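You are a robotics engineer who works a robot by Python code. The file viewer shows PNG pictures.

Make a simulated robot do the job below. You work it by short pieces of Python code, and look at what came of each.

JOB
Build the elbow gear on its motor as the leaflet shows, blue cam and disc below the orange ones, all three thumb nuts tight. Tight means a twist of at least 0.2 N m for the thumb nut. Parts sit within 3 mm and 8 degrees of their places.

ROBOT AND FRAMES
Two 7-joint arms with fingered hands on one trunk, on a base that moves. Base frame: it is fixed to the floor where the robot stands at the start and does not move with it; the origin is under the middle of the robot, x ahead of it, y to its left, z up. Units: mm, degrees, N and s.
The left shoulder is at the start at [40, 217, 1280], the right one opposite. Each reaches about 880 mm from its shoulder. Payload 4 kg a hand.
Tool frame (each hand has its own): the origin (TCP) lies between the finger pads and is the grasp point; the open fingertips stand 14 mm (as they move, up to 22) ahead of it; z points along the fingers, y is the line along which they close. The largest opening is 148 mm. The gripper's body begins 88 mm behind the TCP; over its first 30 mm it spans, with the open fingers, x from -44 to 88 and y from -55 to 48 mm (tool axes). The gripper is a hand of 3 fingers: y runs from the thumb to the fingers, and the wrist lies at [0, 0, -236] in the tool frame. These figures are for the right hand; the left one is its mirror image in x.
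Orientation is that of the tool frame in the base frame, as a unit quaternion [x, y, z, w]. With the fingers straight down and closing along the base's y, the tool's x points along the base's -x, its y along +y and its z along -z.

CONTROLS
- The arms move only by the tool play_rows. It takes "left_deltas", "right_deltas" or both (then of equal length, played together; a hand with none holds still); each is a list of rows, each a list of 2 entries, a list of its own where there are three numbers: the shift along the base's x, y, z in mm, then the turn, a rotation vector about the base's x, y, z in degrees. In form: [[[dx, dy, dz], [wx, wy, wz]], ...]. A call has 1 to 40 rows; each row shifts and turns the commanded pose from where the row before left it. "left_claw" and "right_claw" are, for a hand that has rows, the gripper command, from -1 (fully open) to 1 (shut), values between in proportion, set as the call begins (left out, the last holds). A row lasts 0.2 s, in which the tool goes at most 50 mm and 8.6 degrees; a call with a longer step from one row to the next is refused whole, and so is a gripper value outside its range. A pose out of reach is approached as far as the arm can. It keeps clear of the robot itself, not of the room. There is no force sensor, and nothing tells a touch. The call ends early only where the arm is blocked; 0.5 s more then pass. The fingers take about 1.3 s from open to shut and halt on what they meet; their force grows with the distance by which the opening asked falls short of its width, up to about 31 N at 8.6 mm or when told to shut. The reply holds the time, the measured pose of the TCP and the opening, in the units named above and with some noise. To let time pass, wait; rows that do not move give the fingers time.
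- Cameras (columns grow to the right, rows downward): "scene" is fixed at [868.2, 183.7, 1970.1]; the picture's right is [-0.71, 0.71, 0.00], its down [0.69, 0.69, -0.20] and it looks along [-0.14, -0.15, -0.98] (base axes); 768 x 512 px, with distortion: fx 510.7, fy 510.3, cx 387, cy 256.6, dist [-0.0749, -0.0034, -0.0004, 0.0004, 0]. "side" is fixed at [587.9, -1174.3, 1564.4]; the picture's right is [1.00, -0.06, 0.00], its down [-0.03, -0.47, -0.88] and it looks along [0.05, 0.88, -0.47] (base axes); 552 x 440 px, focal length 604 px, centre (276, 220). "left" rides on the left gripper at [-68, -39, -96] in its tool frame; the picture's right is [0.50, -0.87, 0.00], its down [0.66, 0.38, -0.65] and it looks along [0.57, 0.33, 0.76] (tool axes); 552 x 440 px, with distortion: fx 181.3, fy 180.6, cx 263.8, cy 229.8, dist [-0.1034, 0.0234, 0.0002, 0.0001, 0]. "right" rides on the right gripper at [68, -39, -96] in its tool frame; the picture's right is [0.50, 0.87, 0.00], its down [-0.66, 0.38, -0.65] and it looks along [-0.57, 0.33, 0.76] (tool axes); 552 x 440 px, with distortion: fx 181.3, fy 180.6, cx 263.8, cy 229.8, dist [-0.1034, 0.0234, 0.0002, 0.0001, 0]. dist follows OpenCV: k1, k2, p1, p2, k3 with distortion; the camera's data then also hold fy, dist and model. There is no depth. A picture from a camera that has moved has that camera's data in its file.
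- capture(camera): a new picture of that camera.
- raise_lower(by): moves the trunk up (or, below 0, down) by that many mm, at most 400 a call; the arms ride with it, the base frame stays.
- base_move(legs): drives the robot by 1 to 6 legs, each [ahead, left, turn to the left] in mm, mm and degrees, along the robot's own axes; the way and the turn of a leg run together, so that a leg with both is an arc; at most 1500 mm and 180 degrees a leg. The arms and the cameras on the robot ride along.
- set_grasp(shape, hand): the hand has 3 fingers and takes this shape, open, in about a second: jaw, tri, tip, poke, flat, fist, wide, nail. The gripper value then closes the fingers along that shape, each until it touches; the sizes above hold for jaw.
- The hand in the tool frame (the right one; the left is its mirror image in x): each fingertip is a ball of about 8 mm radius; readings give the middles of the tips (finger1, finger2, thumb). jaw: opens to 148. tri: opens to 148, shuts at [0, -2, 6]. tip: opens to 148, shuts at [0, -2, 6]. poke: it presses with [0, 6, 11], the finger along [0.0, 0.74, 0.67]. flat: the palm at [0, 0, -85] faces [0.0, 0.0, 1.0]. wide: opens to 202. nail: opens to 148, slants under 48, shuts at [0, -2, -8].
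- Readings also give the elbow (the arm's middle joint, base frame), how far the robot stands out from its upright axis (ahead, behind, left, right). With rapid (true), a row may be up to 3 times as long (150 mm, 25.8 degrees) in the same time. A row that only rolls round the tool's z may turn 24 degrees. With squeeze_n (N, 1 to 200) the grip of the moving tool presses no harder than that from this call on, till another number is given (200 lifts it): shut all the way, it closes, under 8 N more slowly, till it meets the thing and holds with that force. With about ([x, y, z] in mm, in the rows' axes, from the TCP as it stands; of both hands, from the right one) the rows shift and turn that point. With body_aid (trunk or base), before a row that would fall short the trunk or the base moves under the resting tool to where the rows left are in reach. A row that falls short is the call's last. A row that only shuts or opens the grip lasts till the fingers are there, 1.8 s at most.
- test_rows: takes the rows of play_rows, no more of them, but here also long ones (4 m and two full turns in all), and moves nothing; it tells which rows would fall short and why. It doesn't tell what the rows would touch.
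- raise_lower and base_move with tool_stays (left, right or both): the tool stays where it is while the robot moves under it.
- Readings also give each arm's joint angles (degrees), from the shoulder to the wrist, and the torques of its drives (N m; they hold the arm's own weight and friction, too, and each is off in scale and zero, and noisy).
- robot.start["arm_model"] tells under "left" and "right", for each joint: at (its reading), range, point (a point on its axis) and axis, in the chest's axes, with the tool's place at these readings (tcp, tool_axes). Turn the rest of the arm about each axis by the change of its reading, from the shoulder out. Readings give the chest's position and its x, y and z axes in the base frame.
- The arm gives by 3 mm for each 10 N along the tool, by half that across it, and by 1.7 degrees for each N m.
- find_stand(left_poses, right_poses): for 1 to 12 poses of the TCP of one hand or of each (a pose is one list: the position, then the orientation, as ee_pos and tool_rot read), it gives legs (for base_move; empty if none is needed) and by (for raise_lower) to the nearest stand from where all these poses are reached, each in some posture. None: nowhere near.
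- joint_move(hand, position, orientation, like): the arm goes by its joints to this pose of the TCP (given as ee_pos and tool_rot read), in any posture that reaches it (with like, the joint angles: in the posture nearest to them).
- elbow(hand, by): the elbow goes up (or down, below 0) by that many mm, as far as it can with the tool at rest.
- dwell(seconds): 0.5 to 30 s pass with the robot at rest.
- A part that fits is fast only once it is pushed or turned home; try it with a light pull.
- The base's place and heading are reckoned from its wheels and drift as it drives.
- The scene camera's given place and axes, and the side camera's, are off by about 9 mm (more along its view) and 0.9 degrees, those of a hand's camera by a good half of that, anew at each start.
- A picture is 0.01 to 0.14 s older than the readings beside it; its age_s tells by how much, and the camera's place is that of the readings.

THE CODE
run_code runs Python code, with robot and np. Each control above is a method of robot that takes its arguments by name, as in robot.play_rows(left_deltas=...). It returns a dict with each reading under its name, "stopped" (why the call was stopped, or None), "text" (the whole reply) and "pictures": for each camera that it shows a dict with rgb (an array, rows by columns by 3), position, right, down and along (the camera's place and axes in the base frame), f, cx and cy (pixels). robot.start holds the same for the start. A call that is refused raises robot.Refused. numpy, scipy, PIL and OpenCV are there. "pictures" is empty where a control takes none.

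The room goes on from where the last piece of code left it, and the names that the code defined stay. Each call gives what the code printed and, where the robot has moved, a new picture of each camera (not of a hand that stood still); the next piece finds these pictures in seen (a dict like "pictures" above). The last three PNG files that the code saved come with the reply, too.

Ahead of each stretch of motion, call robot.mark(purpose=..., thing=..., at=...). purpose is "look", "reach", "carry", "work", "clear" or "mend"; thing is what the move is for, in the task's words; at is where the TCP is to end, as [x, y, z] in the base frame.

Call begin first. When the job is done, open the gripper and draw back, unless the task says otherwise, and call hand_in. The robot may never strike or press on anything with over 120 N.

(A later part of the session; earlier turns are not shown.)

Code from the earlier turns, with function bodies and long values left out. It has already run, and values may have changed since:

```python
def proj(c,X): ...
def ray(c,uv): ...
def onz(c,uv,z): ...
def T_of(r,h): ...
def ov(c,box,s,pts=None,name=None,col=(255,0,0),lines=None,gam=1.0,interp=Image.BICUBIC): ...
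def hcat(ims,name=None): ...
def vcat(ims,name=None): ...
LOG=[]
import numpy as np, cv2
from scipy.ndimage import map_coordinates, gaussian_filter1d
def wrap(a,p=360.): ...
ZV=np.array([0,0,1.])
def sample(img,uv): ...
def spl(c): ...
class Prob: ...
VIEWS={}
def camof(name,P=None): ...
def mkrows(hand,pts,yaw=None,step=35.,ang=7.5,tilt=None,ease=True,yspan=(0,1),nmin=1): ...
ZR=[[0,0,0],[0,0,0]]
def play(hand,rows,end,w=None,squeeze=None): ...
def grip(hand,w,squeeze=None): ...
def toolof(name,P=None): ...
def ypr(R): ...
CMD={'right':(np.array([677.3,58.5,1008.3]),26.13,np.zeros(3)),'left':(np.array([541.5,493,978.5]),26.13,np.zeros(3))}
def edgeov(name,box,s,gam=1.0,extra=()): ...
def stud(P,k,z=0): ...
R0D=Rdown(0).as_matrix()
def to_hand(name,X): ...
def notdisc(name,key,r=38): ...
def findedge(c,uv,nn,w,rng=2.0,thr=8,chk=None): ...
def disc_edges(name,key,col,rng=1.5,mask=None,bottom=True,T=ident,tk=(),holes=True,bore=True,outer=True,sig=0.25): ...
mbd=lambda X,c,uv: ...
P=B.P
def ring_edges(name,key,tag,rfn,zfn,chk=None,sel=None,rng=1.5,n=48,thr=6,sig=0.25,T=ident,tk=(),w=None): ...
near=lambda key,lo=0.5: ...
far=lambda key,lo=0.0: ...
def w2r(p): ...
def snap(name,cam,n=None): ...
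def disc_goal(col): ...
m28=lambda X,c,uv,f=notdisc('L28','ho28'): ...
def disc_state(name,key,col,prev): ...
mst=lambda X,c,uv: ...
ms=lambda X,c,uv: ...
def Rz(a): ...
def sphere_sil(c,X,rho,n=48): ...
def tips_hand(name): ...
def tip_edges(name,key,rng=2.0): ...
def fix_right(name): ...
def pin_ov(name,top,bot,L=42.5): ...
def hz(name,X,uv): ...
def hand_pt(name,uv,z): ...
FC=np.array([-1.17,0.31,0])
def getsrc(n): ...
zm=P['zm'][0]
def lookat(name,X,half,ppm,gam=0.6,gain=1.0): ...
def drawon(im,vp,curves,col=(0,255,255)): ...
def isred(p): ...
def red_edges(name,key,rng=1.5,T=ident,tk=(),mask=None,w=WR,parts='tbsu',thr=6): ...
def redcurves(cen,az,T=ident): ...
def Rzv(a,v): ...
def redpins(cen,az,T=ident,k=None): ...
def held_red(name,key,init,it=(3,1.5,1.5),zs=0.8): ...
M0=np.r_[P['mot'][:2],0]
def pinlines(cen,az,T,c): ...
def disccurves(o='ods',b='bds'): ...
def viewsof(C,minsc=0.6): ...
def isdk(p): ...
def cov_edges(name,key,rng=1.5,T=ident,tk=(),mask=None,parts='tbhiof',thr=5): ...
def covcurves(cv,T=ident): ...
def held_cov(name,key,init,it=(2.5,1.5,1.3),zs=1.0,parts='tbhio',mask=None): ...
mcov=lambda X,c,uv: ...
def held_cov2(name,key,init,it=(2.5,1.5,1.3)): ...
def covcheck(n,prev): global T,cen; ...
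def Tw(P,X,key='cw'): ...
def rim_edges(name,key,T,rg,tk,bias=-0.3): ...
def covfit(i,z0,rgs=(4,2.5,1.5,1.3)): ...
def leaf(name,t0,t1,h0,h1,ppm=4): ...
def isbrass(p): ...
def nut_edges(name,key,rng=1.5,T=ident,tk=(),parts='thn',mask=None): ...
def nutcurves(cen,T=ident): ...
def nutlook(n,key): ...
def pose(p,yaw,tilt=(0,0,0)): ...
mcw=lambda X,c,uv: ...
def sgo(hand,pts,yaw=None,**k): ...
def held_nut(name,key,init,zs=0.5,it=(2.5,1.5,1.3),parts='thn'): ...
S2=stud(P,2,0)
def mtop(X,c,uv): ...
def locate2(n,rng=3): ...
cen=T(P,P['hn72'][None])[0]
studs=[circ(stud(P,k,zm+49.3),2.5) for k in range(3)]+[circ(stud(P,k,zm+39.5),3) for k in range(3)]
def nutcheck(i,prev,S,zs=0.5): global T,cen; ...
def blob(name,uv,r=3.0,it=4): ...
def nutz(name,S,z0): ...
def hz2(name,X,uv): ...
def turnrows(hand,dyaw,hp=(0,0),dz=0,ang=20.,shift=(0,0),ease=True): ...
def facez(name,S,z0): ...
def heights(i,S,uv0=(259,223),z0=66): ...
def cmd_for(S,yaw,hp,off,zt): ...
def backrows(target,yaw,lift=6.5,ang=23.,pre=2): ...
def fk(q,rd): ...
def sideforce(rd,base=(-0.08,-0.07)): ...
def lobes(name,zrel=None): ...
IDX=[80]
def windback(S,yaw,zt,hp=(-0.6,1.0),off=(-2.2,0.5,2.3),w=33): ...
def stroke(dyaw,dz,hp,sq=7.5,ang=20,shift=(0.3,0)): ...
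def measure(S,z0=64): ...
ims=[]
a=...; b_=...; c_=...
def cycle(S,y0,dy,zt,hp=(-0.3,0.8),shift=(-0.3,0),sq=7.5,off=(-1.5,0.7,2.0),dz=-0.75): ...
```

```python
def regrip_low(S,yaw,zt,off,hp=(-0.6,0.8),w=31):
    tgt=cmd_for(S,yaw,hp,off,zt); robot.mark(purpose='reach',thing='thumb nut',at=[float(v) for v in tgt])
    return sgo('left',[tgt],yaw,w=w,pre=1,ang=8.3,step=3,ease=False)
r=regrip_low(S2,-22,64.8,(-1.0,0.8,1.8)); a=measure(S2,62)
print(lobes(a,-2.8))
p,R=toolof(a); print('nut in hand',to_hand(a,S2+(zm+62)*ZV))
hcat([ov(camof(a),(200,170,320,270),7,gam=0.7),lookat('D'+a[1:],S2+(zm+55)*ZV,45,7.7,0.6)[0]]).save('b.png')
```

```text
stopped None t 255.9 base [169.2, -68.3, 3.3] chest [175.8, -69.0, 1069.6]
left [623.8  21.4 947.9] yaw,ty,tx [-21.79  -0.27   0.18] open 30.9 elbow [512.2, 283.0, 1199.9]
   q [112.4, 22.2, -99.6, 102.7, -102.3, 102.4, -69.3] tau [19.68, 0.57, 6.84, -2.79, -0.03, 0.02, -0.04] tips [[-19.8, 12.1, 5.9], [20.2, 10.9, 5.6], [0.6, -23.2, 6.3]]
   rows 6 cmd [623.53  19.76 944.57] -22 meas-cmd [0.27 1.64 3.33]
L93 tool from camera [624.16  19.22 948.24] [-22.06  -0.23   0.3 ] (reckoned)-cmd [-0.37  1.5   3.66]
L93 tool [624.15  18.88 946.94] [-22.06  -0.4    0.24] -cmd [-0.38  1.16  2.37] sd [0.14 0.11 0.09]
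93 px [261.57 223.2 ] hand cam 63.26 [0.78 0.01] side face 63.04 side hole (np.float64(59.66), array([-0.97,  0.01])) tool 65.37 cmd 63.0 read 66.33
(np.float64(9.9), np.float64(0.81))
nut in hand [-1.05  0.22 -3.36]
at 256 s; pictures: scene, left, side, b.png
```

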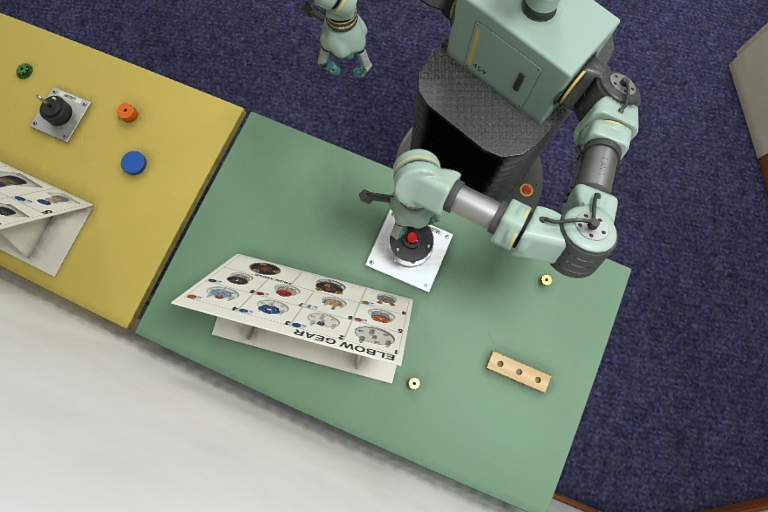

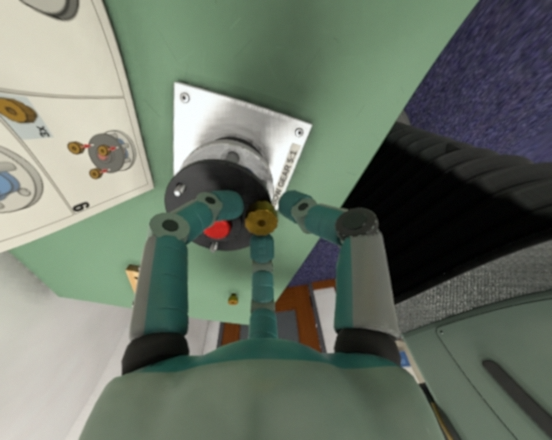

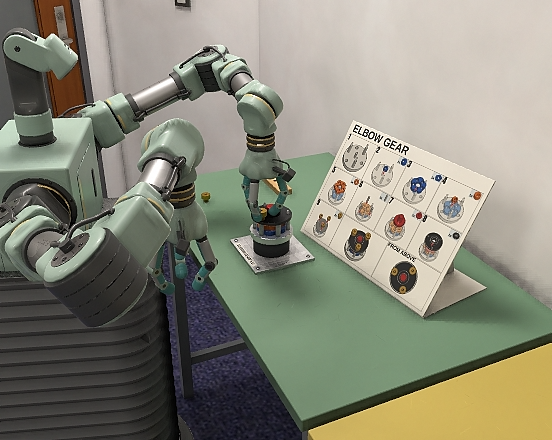

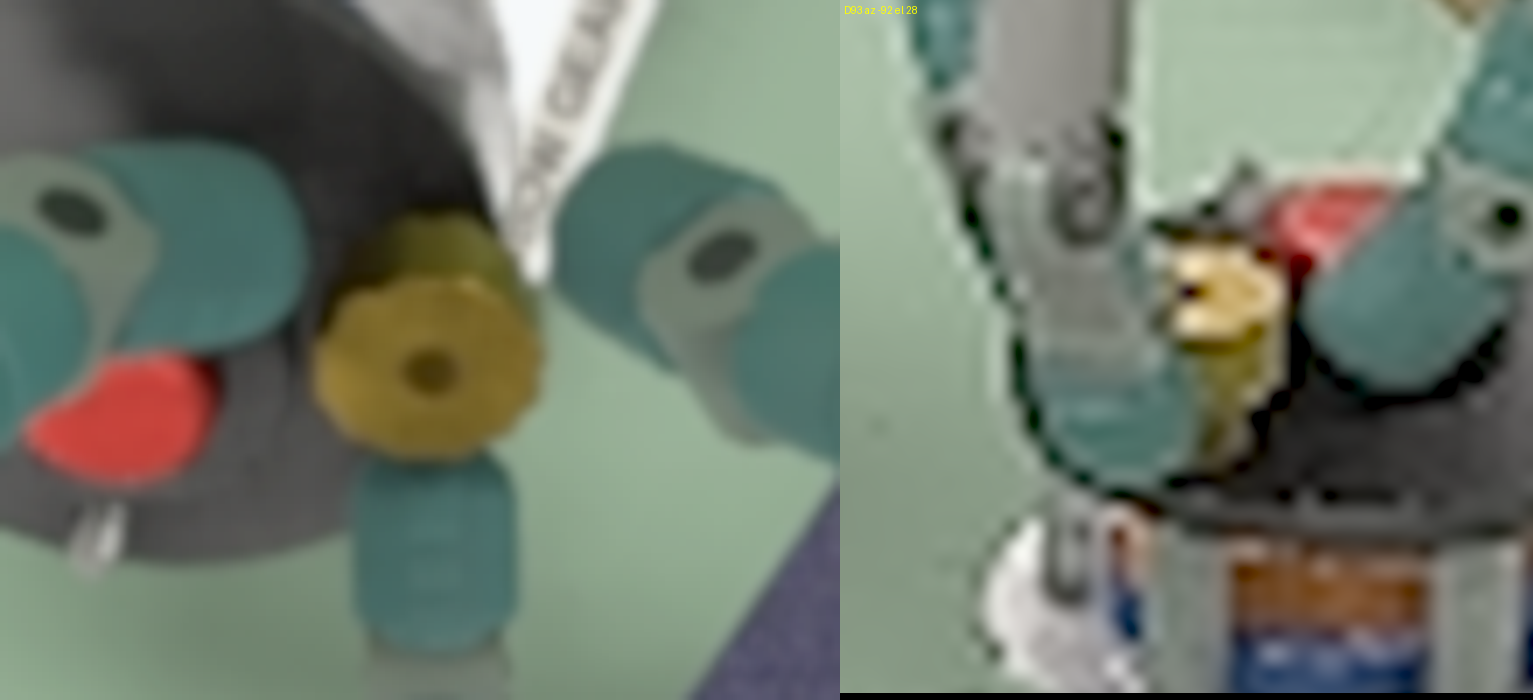

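```python
def twist(dy,hp=(-0.6,0.5),zrel=-3):
    rows,end=turnrows('left',dy,hp,0,ang=6.1,ease=False); r=play('left',rows,end)
    return probe(zrel)
def probe(zrel=-3):
    IDX[0]+=1; n='L%d'%IDX[0]; snap(n,'left'); p,R=locate2(n); r=LOG[-1]; lb=lobes(n,zrel); yw=ypr(R)[0]
    print('>>',n,'tau7',r['left_joint torques'][6],'yaw lag',round(wrap(yw-CMD['left'][1]),2),'read',round(wrap(ypr(T_of(r,'left')[1])[0]-CMD['left'][1]),2),'lobes',float(lb[0]),float(lb[1]),'nut angle',round(float(wrap(lb[0]+yw,30)),1),'tool z',round(p[2]-zm,1),'F',sideforce(r).round(1)); return n
robot.mark(purpose='work',thing='thumb nut',at=[float(v) for v in CMD['left'][0]])
r=grip('left',0,20); n1=probe(); n2=twist(-18)
hcat([ov(camof(m),(225,185,297,257),8,gam=0.7) for m in(a,n1,n2)]).save('b.png')
```

```text
stopped None t 257.2 base [169.2, -68.3, 3.3] chest [175.9, -68.9, 1069.6]
left [623.5  21.9 947.4] yaw,ty,tx [-22.01  -0.27   0.18] open 21.8 elbow [512.2, 283.0, 1199.9]
   q [112.4, 22.3, -99.6, 102.8, -102.3, 102.3, -69.4] tau [20.01, 0.21, 7.19, -3.15, 0.01, -0.1, -0.07] tips [[-15.3, 7.7, 4.3], [15.3, 9.6, 6.0], [0.3, -18.0, 5.3]]
   rows 1 cmd [623.53  19.76 944.57] -22 meas-cmd [-0.03  2.14  2.83]
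L94 tool from camera [623.87  19.67 947.78] [-22.21  -0.2    0.32] (reckoned)-cmd [-0.67  1.95  3.21]
L94 tool [623.71  19.38 946.55] [-22.22  -0.38   0.25] -cmd [-0.82  1.66  1.98] sd [0.14 0.11 0.09]
>> L94 tau7 -0.07 yaw lag -0.22 read -0.01 lobes 11.1 0.49 nut angle -11.1 tool z 65.0 F [0.3 0.5]
stopped None t 258.4 base [169.2, -68.3, 3.3] chest [176.2, -69.3, 1069.5]
left [623.2  20.7 946.3] yaw,ty,tx [-39.41  -0.25   0.03] open 21.7 elbow [516.3, 280.3, 1203.0]
   q [113.0, 22.3, -100.5, 102.9, -101.3, 101.0, -86.6] tau [20.05, 0.97, 7.15, -2.77, 0.02, 0.22, -0.22] tips [[-12.0, 10.7, 4.7], [17.4, 5.8, 5.0], [0.6, -16.8, 5.9]]
   rows 3 cmd [623.3   19.68 944.57] -40 meas-cmd [-0.1   1.02  1.73]
L95 tool from camera [624.33  18.89 947.2 ] [-39.78  -0.23   0.  ] (reckoned)-cmd [0.03 1.25 2.63]
L95 tool [624.06  18.7  946.26] [-39.78  -0.38   0.02] -cmd [-0.24  1.06  1.69] sd [0.15 0.12 0.1 ]
>> L95 tau7 -0.22 yaw lag 0.22 read 0.59 lobes 0.1 1.63 nut angle -9.7 tool z 64.7 F [ 0.8 -1.2]
at 258 s; pictures: scene, left, side, b.png
```

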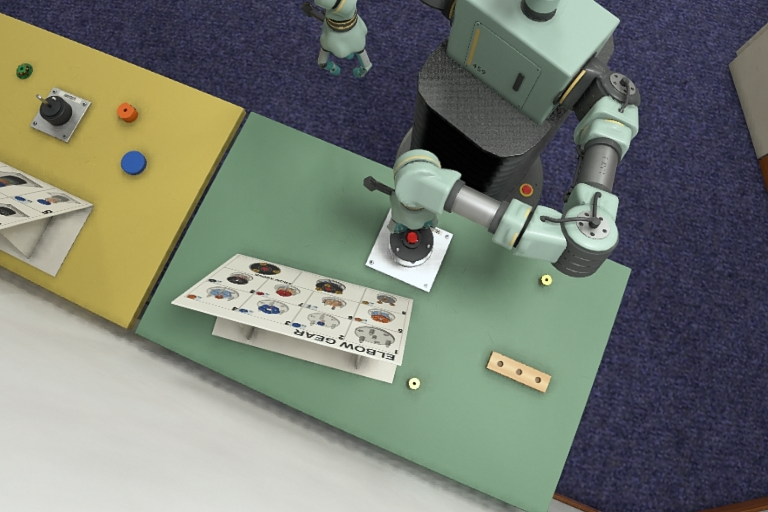

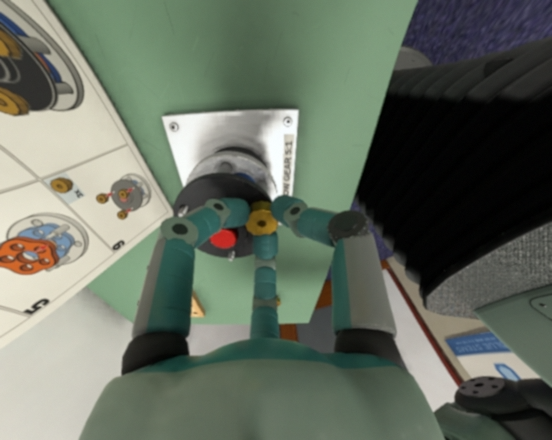

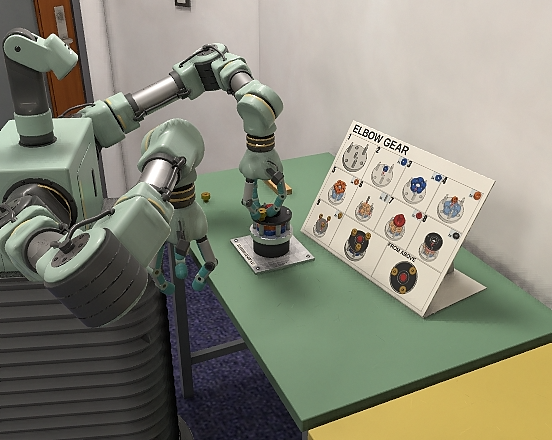

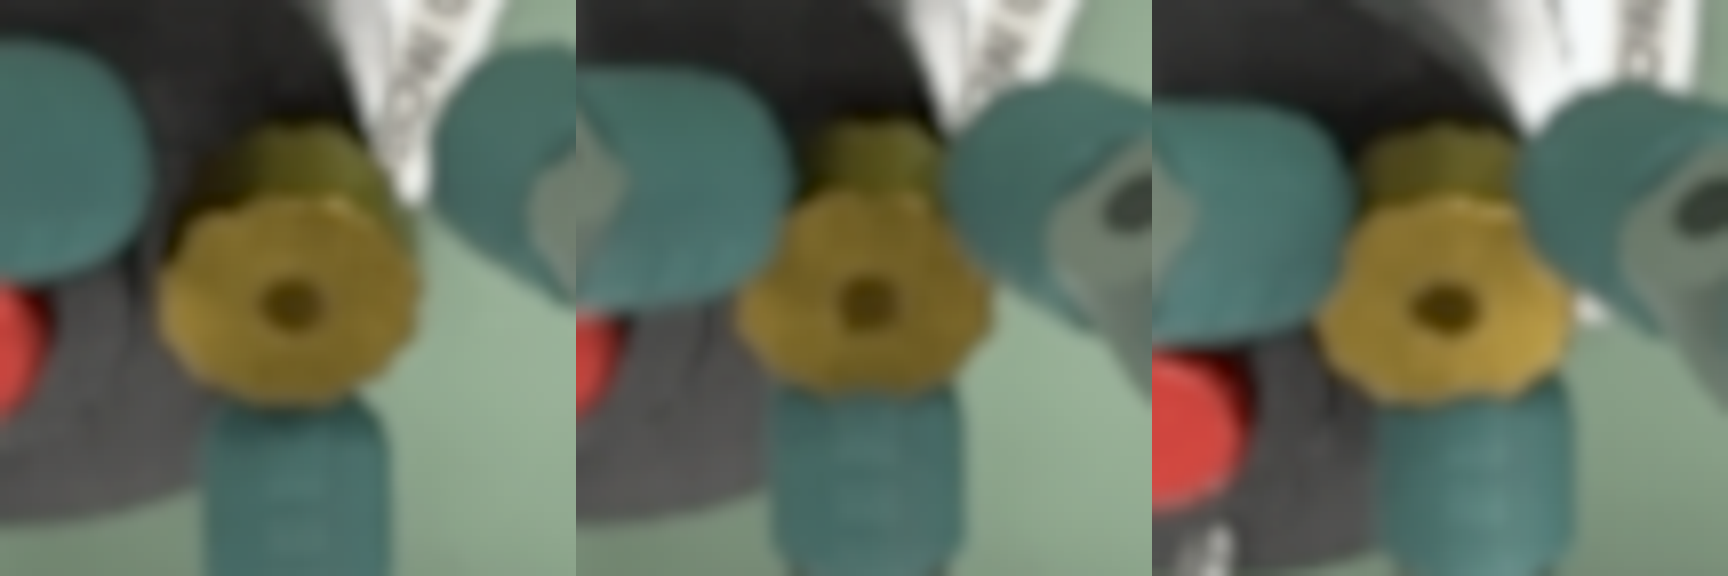

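```python
n3=twist(-18)
hcat([ov(camof(m),(215,175,307,267),6.5,gam=0.7) for m in(n1,n2,n3)]).save('b.png')
```

```text
stopped None t 259.7 base [169.1, -68.2, 3.4] chest [174.2, -67.8, 1070.3]
left [621.5  22.4 945.9] yaw,ty,tx [-57.23  -0.3   -0.16] open 21.3 elbow [510.8, 281.4, 1205.2]
   q [113.7, 22.4, -101.4, 103.2, -100.3, 100.0, -104.1] tau [20.77, -0.71, 8.07, -3.17, -0.15, -0.87, -0.41] tips [[-12.9, 13.0, 4.5], [15.0, 3.8, 4.5], [0.6, -16.8, 5.9]]
   rows 3 cmd [623.06  19.68 944.57] -58 meas-cmd [-1.56  2.72  1.33]
L96 tool from camera [621.82  20.2  946.84] [-57.52  -0.33  -0.18] (reckoned)-cmd [-2.24  2.55  2.27]
L96 tool [622.21  20.62 945.97] [-57.53  -0.47  -0.13] -cmd [-1.86  2.97  1.39] sd [0.15 0.12 0.1 ]
>> L96 tau7 -0.41 yaw lag 0.47 read 0.77 lobes -14.5 1.81 nut angle -12.0 tool z 64.4 F [-1.5  4. ]
at 260 s; pictures: scene, left, side, b.png
```

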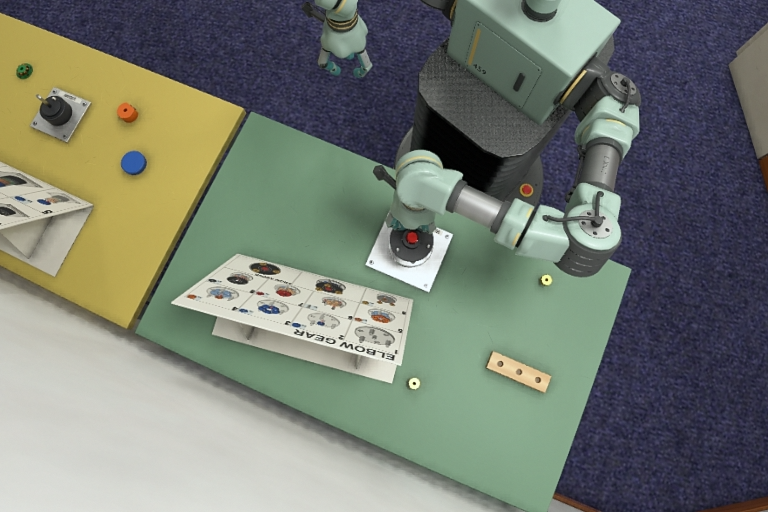

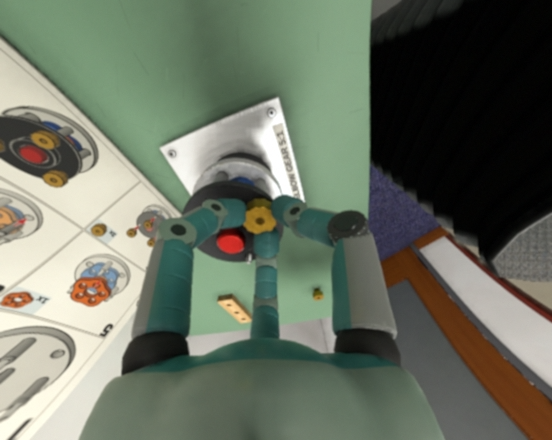

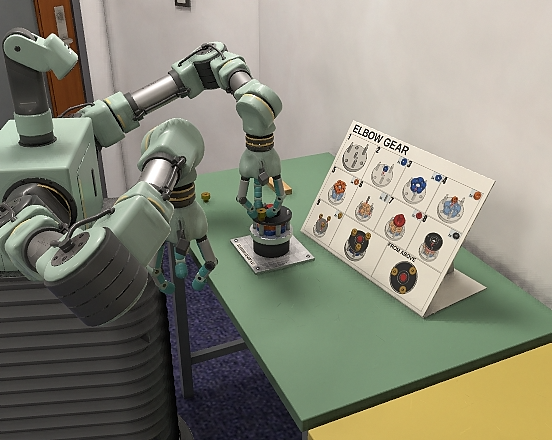

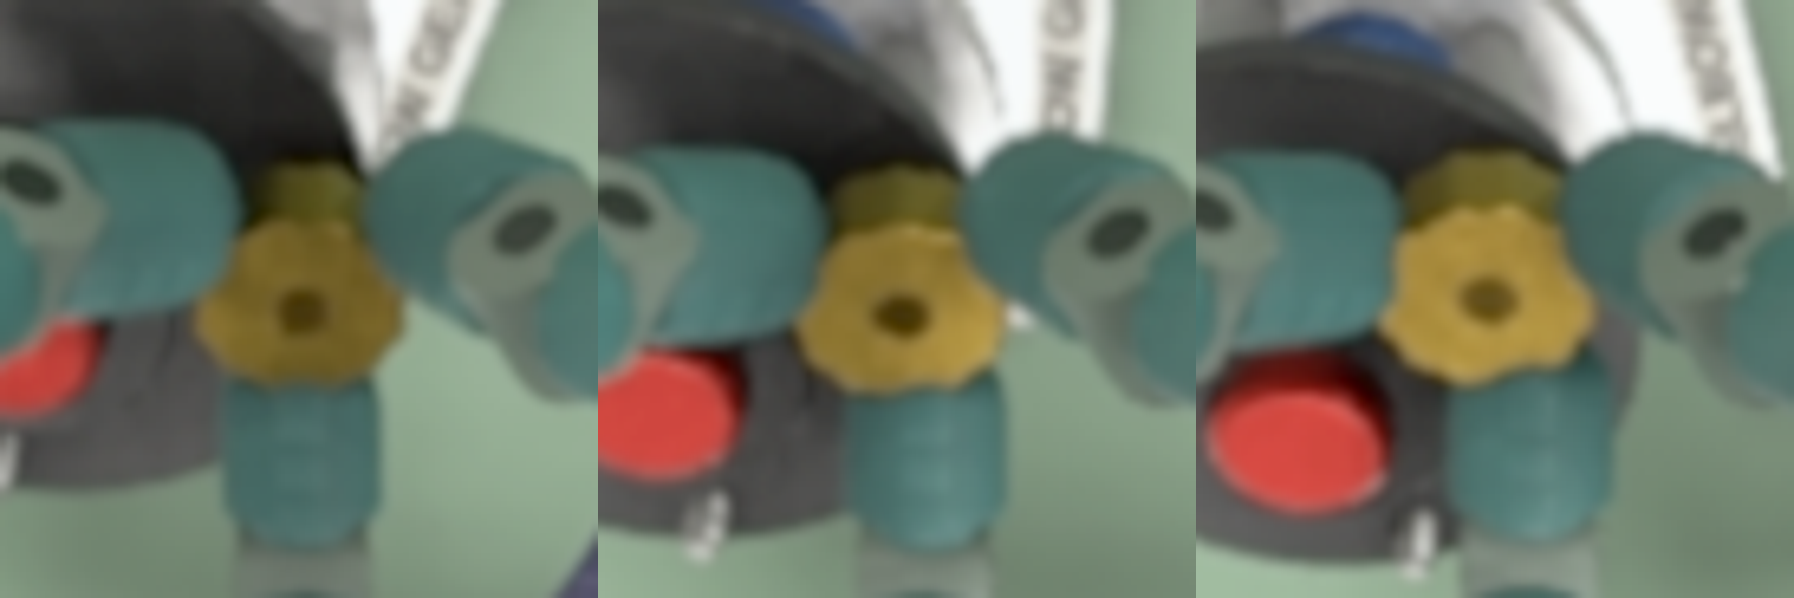

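```python
x,y,z=CMD['left'][0]
tg=w2r(P['nut2']-Rzv(82,(-0.8,0.7)))-np.array([-1.7,0.8,2.6]); print(tg)
rows1,e1=mkrows('left',[[x,y,z+22]],-50,step=11,ease=False); sv=CMD['left']; CMD['left']=e1
rows2,e2=mkrows('left',[[x-5,y+10,1000],[tg[0]+15,tg[1]-25,975],[tg[0],tg[1],910],[tg[0],tg[1],848]],82.3,yspan=(0,0.88),step=30,ang=8); CMD['left']=sv
t=robot.test_rows(left_deltas=[ZR]+rows1+rows2)['text']; print(t[:200]); assert 'every row' in t
robot.mark(purpose='clear',thing='thumb nut',at=[float(v) for v in e1[0]])
r=play('left',[ZR,ZR]+rows1,e1,w=33)
robot.mark(purpose='reach',thing='thumb nut',at=[float(tg[0]),float(tg[1]),842.6])
r=play('left',rows2,e2,w=40)
IDX[0]+=1; n='L%d'%IDX[0]; snap(n,'left'); snap('D%d'%IDX[0],'side',16)
d,im=nutlook(n,'nut2')
im2,vp=lookat('D%d'%IDX[0],M0+(zm+40)*ZV,60,6.6,0.6)
hcat([im,drawon(im2,vp,nutcurves(S2+(zm+62)*ZV))]).save('b.png')
```

```text
[480.61 323.33 840.23]
every row is in reach
left fingertips at the last pose, as now bent (base frame): [[469.0, 339.0, 845.0], [474.0, 310.0, 845.0], [497.0, 322.0, 845.0]]
stopped None t 261.9 base [169.2, -68.3, 3.3] chest [174.9, -68.3, 1070.6]
left [621.6  21.  967.9] yaw,ty,tx [-49.54  -0.31  -0.14] open 31.9 elbow [508.5, 278.4, 1219.2]
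   q [115.9, 22.1, -100.5, 101.5, -99.0, 102.5, -98.9] tau [19.43, 0.41, 6.69, -3.07, -0.05, 0.01, -0.06] tips [[-21.6, 12.1, 5.8], [21.0, 12.3, 6.0], [0.4, -24.6, 6.3]]
   rows 4 cmd [623.06  19.68 966.57] -50 meas-cmd [-1.46  1.32  1.33]
stopped None t 267.6 base [169.2, -68.3, 3.3] chest [174.1, -67.6, 1070.5]
left [480.8 324.3 851.6] yaw,ty,tx [82.3   0.2   0.58] open 39.3 elbow [268.1, 508.4, 1097.0]
   q [110.3, 79.0, -109.0, 131.5, -121.3, 107.5, 6.3] tau [9.23, -4.44, 6.13, -1.44, -0.09, -0.17, -0.04] tips [[-24.1, 13.5, 6.8], [23.7, 14.3, 6.4], [0.2, -28.3, 6.4]]
   rows 22 cmd [480.61 323.33 848.  ] 82.3 meas-cmd [0.19 0.97 3.6 ]
L97 tool from camera [483.16 323.94 851.94] [82.03  0.18  0.57] (reckoned)-cmd [-0.17  1.85  3.94]
[483.16 323.94 851.94] [82.03  0.18  0.57] nut [481.28 321.57 842.7 ] d [-1.41 -1.25 -9.23]
L97 tmpt:24 +0.04/0.24 tmpn:11 +0.07/0.49 tmph:16 +0.22/0.17
at 268 s; pictures: scene, left, side, b.png
```

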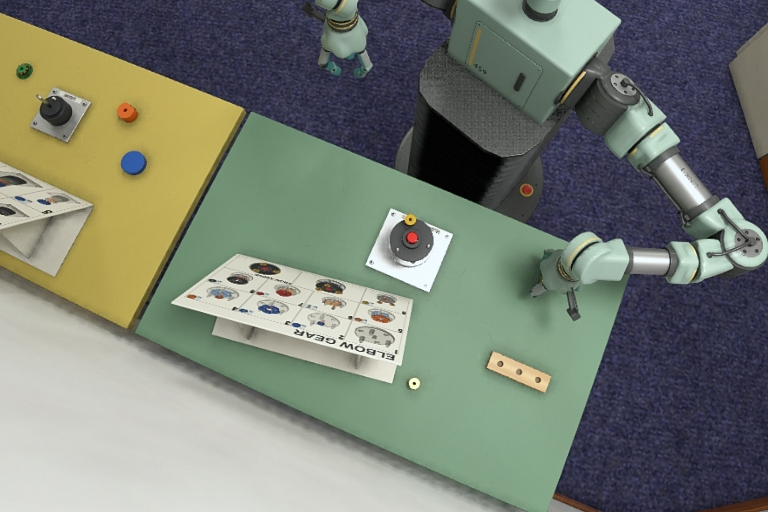

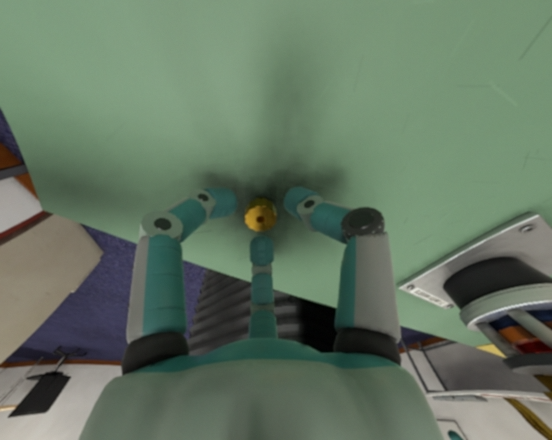

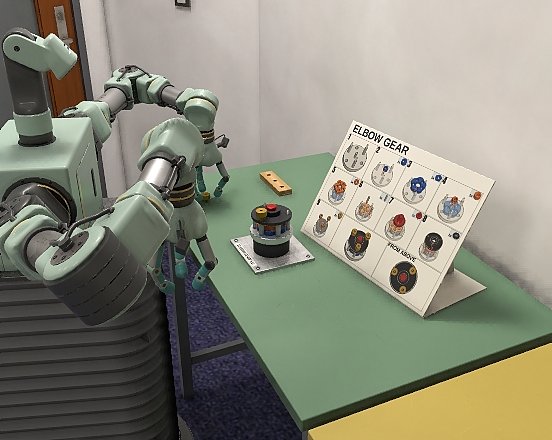

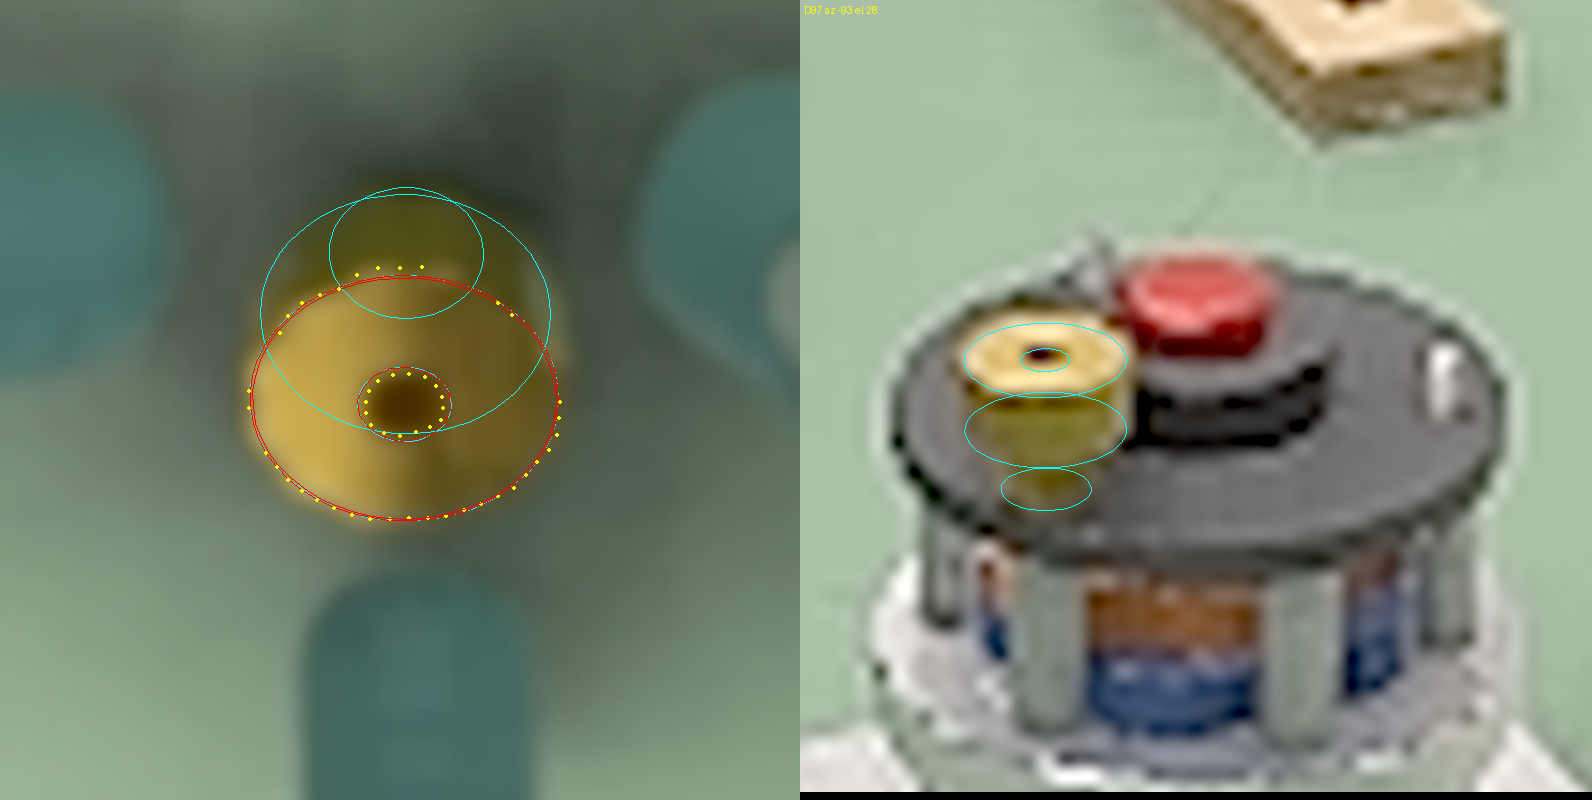

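```python
x,y,z=CMD['left'][0]
r=sgo('left',[[x+d[0],y+d[1],z-6.1]],step=4)
r=grip('left',0,7.5)
IDX[0]+=1; n='L%d'%IDX[0]; snap(n,'left')
T=held_nut(n,'hnB',[FC[0],FC[1],-2.7]); print(blob(n,(260,222),7))
edgeov(n,(226,180,298,252),11,gam=0.7,extra=nutcurves(P['hnB'],T)).save('b.png')
```

```text
stopped None t 268.5 base [169.2, -68.3, 3.3] chest [174.0, -67.6, 1070.5]
left [478.5 322.7 845.1] yaw,ty,tx [82.3   0.13  0.5 ] open 39.3 elbow [271.6, 509.2, 1092.4]
   q [109.2, 79.0, -109.3, 132.0, -121.7, 106.3, 7.5] tau [9.27, -4.15, 5.91, -1.01, -0.15, -0.15, -0.05] tips [[-24.1, 13.5, 6.8], [23.7, 14.3, 6.4], [0.2, -28.3, 6.4]]
   rows 2 cmd [479.2  322.08 841.9 ] 82.3 meas-cmd [-0.7   0.62  3.2 ]
stopped None t 269.9 base [169.2, -68.3, 3.3] chest [174.1, -67.6, 1070.5]
left [478.5 322.6 844.9] yaw,ty,tx [82.3   0.2   0.58] open 20.2 elbow [271.6, 509.2, 1092.4]
   q [109.2, 79.0, -109.3, 132.0, -121.7, 106.3, 7.5] tau [9.58, -3.49, 6.22, -1.2, -0.1, -0.05, -0.08] tips [[-16.7, 9.4, 5.9], [15.3, 9.3, 6.4], [-0.2, -16.5, 5.9]]
   rows 1 cmd [479.2  322.08 841.9 ] 82.3 meas-cmd [-0.7   0.52  3.  ]
L98 tool from camera [482.24 321.88 845.31] [81.93  0.18  0.6 ] (reckoned)-cmd [0.33 1.04 3.41]
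   hnB [-0.15  0.86 -2.51] sd [0.29 0.19 0.42]
   hnB_t [0.09 0.97] sd [0.6  0.54]
L98 hnBt:24 -0.22/0.26 hnBn:7 -0.19/0.52 hnBh:16 +0.30/0.25
[260.23 222.11]
at 270 s; pictures: scene, left, side, b.png
```

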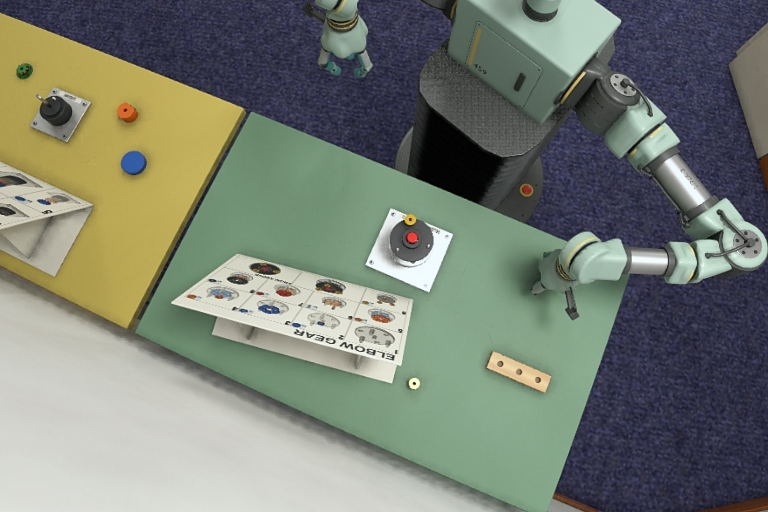

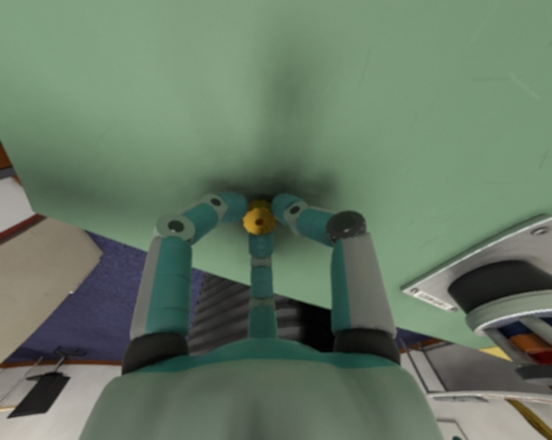

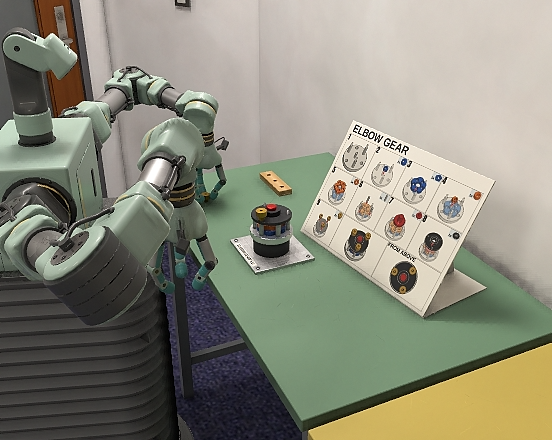

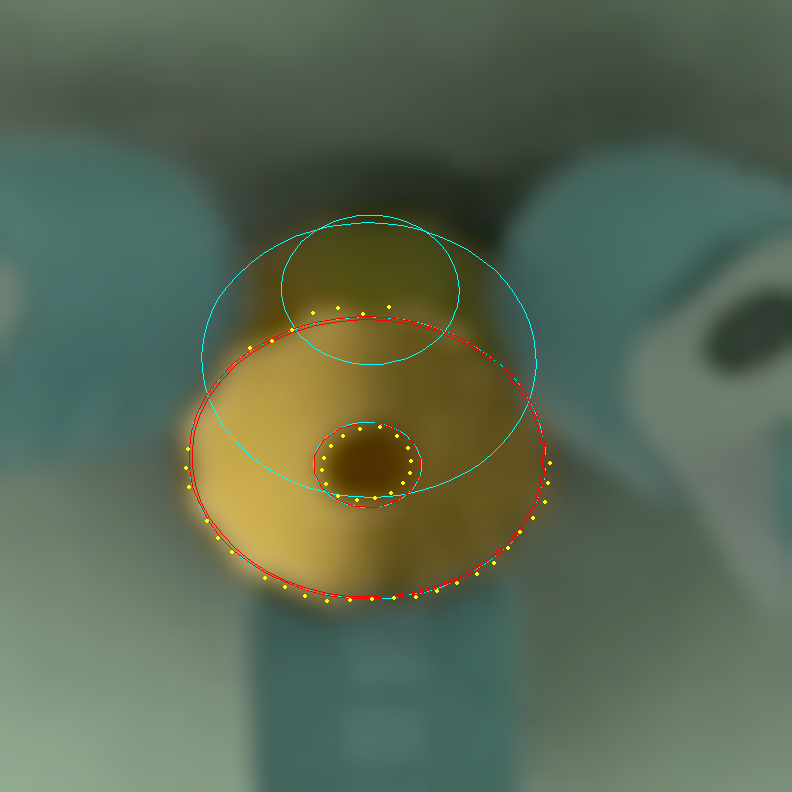

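```python
S1=stud(P,1,0); YW=222.
tg=cmd_for(S1,YW,(-0.4,1.0),(-1.5,0.3,2.0),77); print(S1,tg)
robot.mark(purpose='carry',thing='thumb nut',at=[float(tg[0]),float(tg[1]),948.5])
x,y,z=CMD['left'][0]
r=sgo('left',[[x+5,y-5,935],[560,200,985],[tg[0],tg[1],995],tg],YW,yspan=(0.06,0.92),step=30,ang=8)
print(r["left joints allow a turn about the tool's z of"])
IDX[0]+=1; i=IDX[0]
def nutcheck(i,prev,S,zs=0.5):
    global cen,T
    n='L%d'%i; snap(n,'left'); snap('D%d'%i,'side',16); p,R=locate2(n)
    k='hn%d'%i; T=held_nut(n,k,P[prev],zs); cen=T(P,P[k][None])[0]; print('nut top - stud',cen-S-zm*ZV,'px',blob(n,(260,222),7))
    im,vp=lookat('D%d'%i,S+(zm+60)*ZV,40,8,0.6)
    return hcat([edgeov(n,(222,170,302,250),8,gam=0.7,extra=nutcurves(P[k],T)+studs),im,drawon(im,vp,nutcurves(P[k],T)+studs)])
nutcheck(i,'hnB',S1).save('b.png')
```

```text
[633.36  84.38   0.  ] [632.52  86.65 956.57]
stopped None t 275.2 base [169.2, -68.3, 3.3] chest [176.0, -68.9, 1069.2]
left [631.4  87.7 959.1] yaw,ty,tx [-137.7    -0.12   -0.32] open 20.6 elbow [501.4, 335.2, 1147.3]
   q [103.6, 31.6, -85.3, 103.0, -117.9, 121.7, 159.8] tau [18.94, -0.64, 6.77, -2.33, -0.11, -0.13, -0.07] tips [[-16.3, 10.0, 5.1], [15.3, 9.3, 6.4], [-0.2, -16.5, 5.9]]
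   rows 24 cmd [632.52  86.65 956.57] 222.0 meas-cmd [-1.12  1.05  2.53]
[330.0, -40.0]
L99 tool from camera [633.12  84.32 960.41] [-138.11   -0.     -0.36] (reckoned)-cmd [-0.77 -0.23  3.83]
L99 tool [632.13  84.85 959.07] [-138.     -0.28   -0.4 ] -cmd [-1.76  0.29  2.49] sd [0.15 0.12 0.11]
   hn99 [-0.44  0.45 -2.31] sd [0.3  0.18 0.43]
   hn99_t [0.31 0.54] sd [0.58 0.53]
L99 pl0:19 +0.32/0.09 pl2:47 +0.04/0.18 pl3:50 -0.18/0.11 cwt:26 -0.09/0.27 cwb:39 +0.19/0.37 hn99t:18 -0.12/0.17 hn99n:10 -0.30/0.35 hn99h:16 +0.25/0.19
nut top - stud [-0.59  0.42 75.19] px [260.05 222.33]
at 275 s; pictures: scene, left, side, b.png
```

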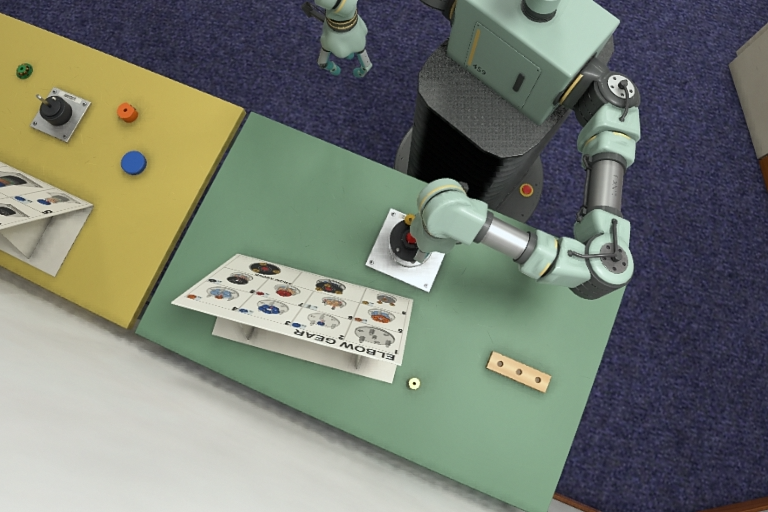

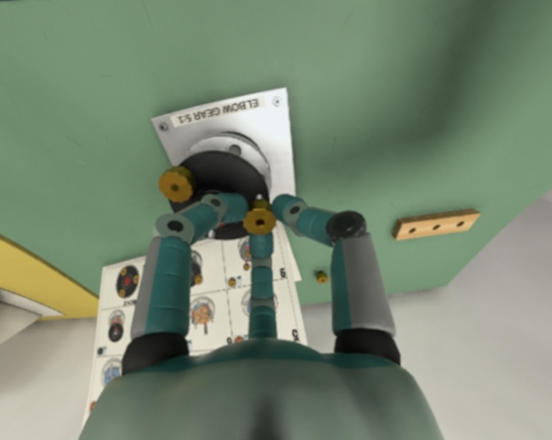

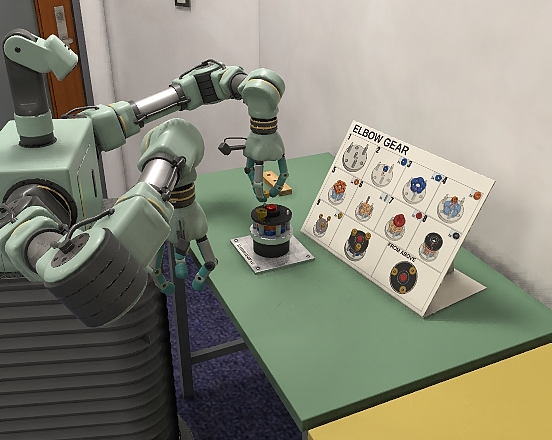

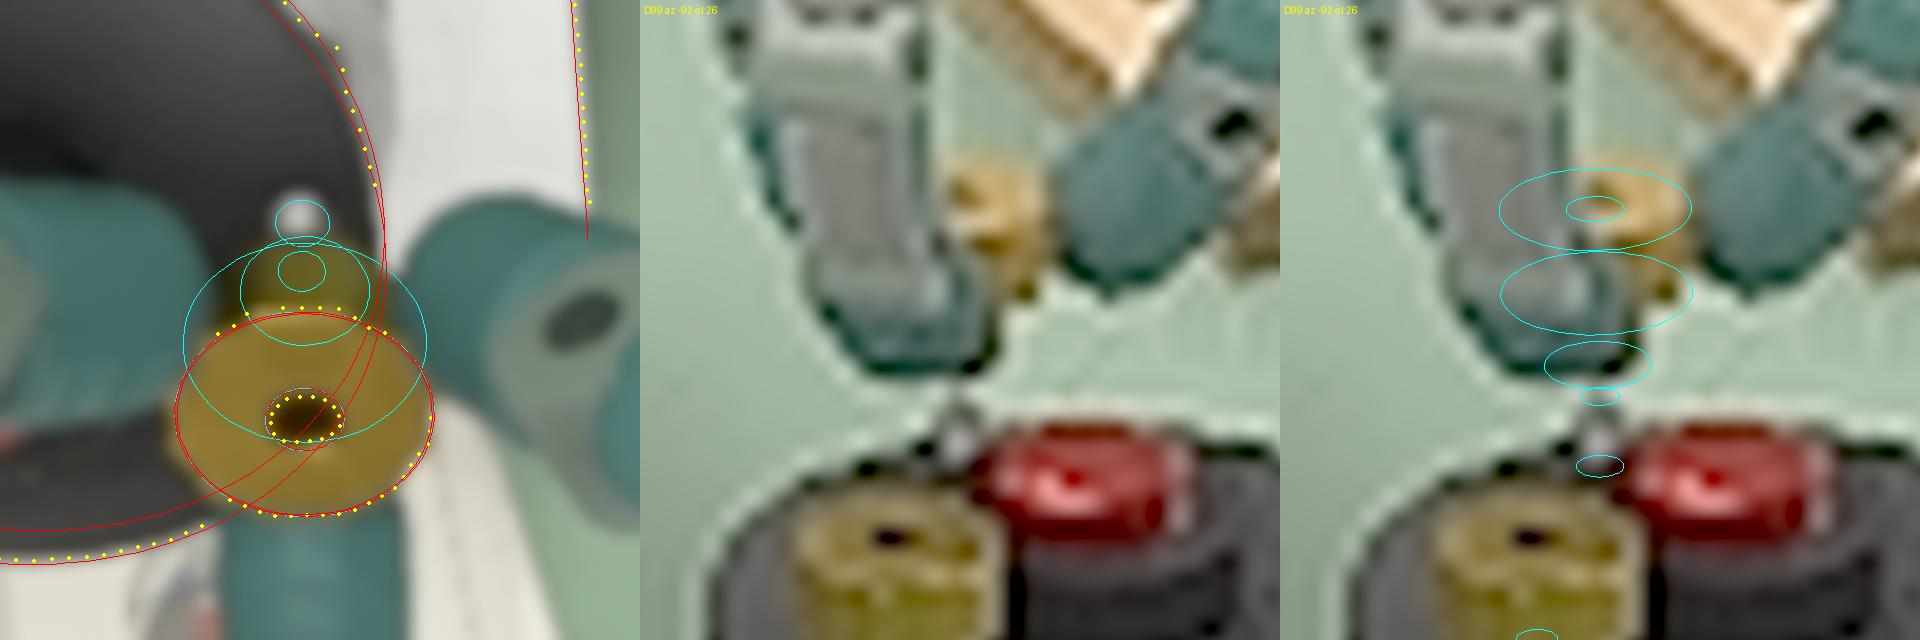

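```python
x,y,z=CMD['left'][0]
r=sgo('left',[[x+0.3,y-0.6,z-2.5],[x+0.3,y-0.6,z-9]],step=2.2)
print(sideforce(r)); IDX[0]+=1; i=IDX[0]
nutcheck(i,'hn99',S1).save('b.png'); print(hz2('L%d'%i,S1,blob('L%d'%i,(260,222),7)),lobes('L%d'%i,-2.5))
```

```text
stopped None t 276.8 base [169.2, -68.3, 3.3] chest [176.0, -68.6, 1069.2]
left [633.3  86.7 949.8] yaw,ty,tx [-137.7    -0.12   -0.32] open 20.8 elbow [506.9, 333.6, 1144.4]
   q [102.4, 31.6, -85.5, 103.4, -118.6, 120.9, 160.5] tau [19.42, -0.5, 7.03, -2.12, 0.03, -0.24, -0.13] tips [[-16.3, 10.0, 5.1], [14.6, 8.2, 5.8], [0.0, -17.8, 5.7]]
   rows 6 cmd [632.82  86.05 947.57] 222.0 meas-cmd [0.48 0.65 2.23]
[-0.09  1.56]
L100 tool from camera [634.59  84.81 950.56] [-138.13   -0.04   -0.34] (reckoned)-cmd [0.4  0.86 2.99]
L100 tool [633.13  84.53 948.97] [-138.02   -0.29   -0.39] -cmd [-1.07  0.58  1.39] sd [0.14 0.11 0.11]
   hn100 [-0.76  0.32 -2.25] sd [0.3  0.18 0.43]
   hn100_t [0.25 0.5 ] sd [0.58 0.55]
L100 pl0:19 +0.27/0.07 pl2:45 +0.05/0.15 pl3:50 -0.17/0.10 cwt:23 -0.10/0.34 cwb:37 +0.16/0.31 hn100t:18 -0.09/0.18 hn100n:8 -0.44/0.49 hn100h:16 +0.25/0.22
nut top - stud [ 0.56  0.41 65.15] px [260.36 222.6 ]
(np.float64(65.70000000000246), array([0.29, 0.01])) (np.float64(14.9), np.float64(1.69))
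at 277 s; pictures: scene, left, side, b.png
```

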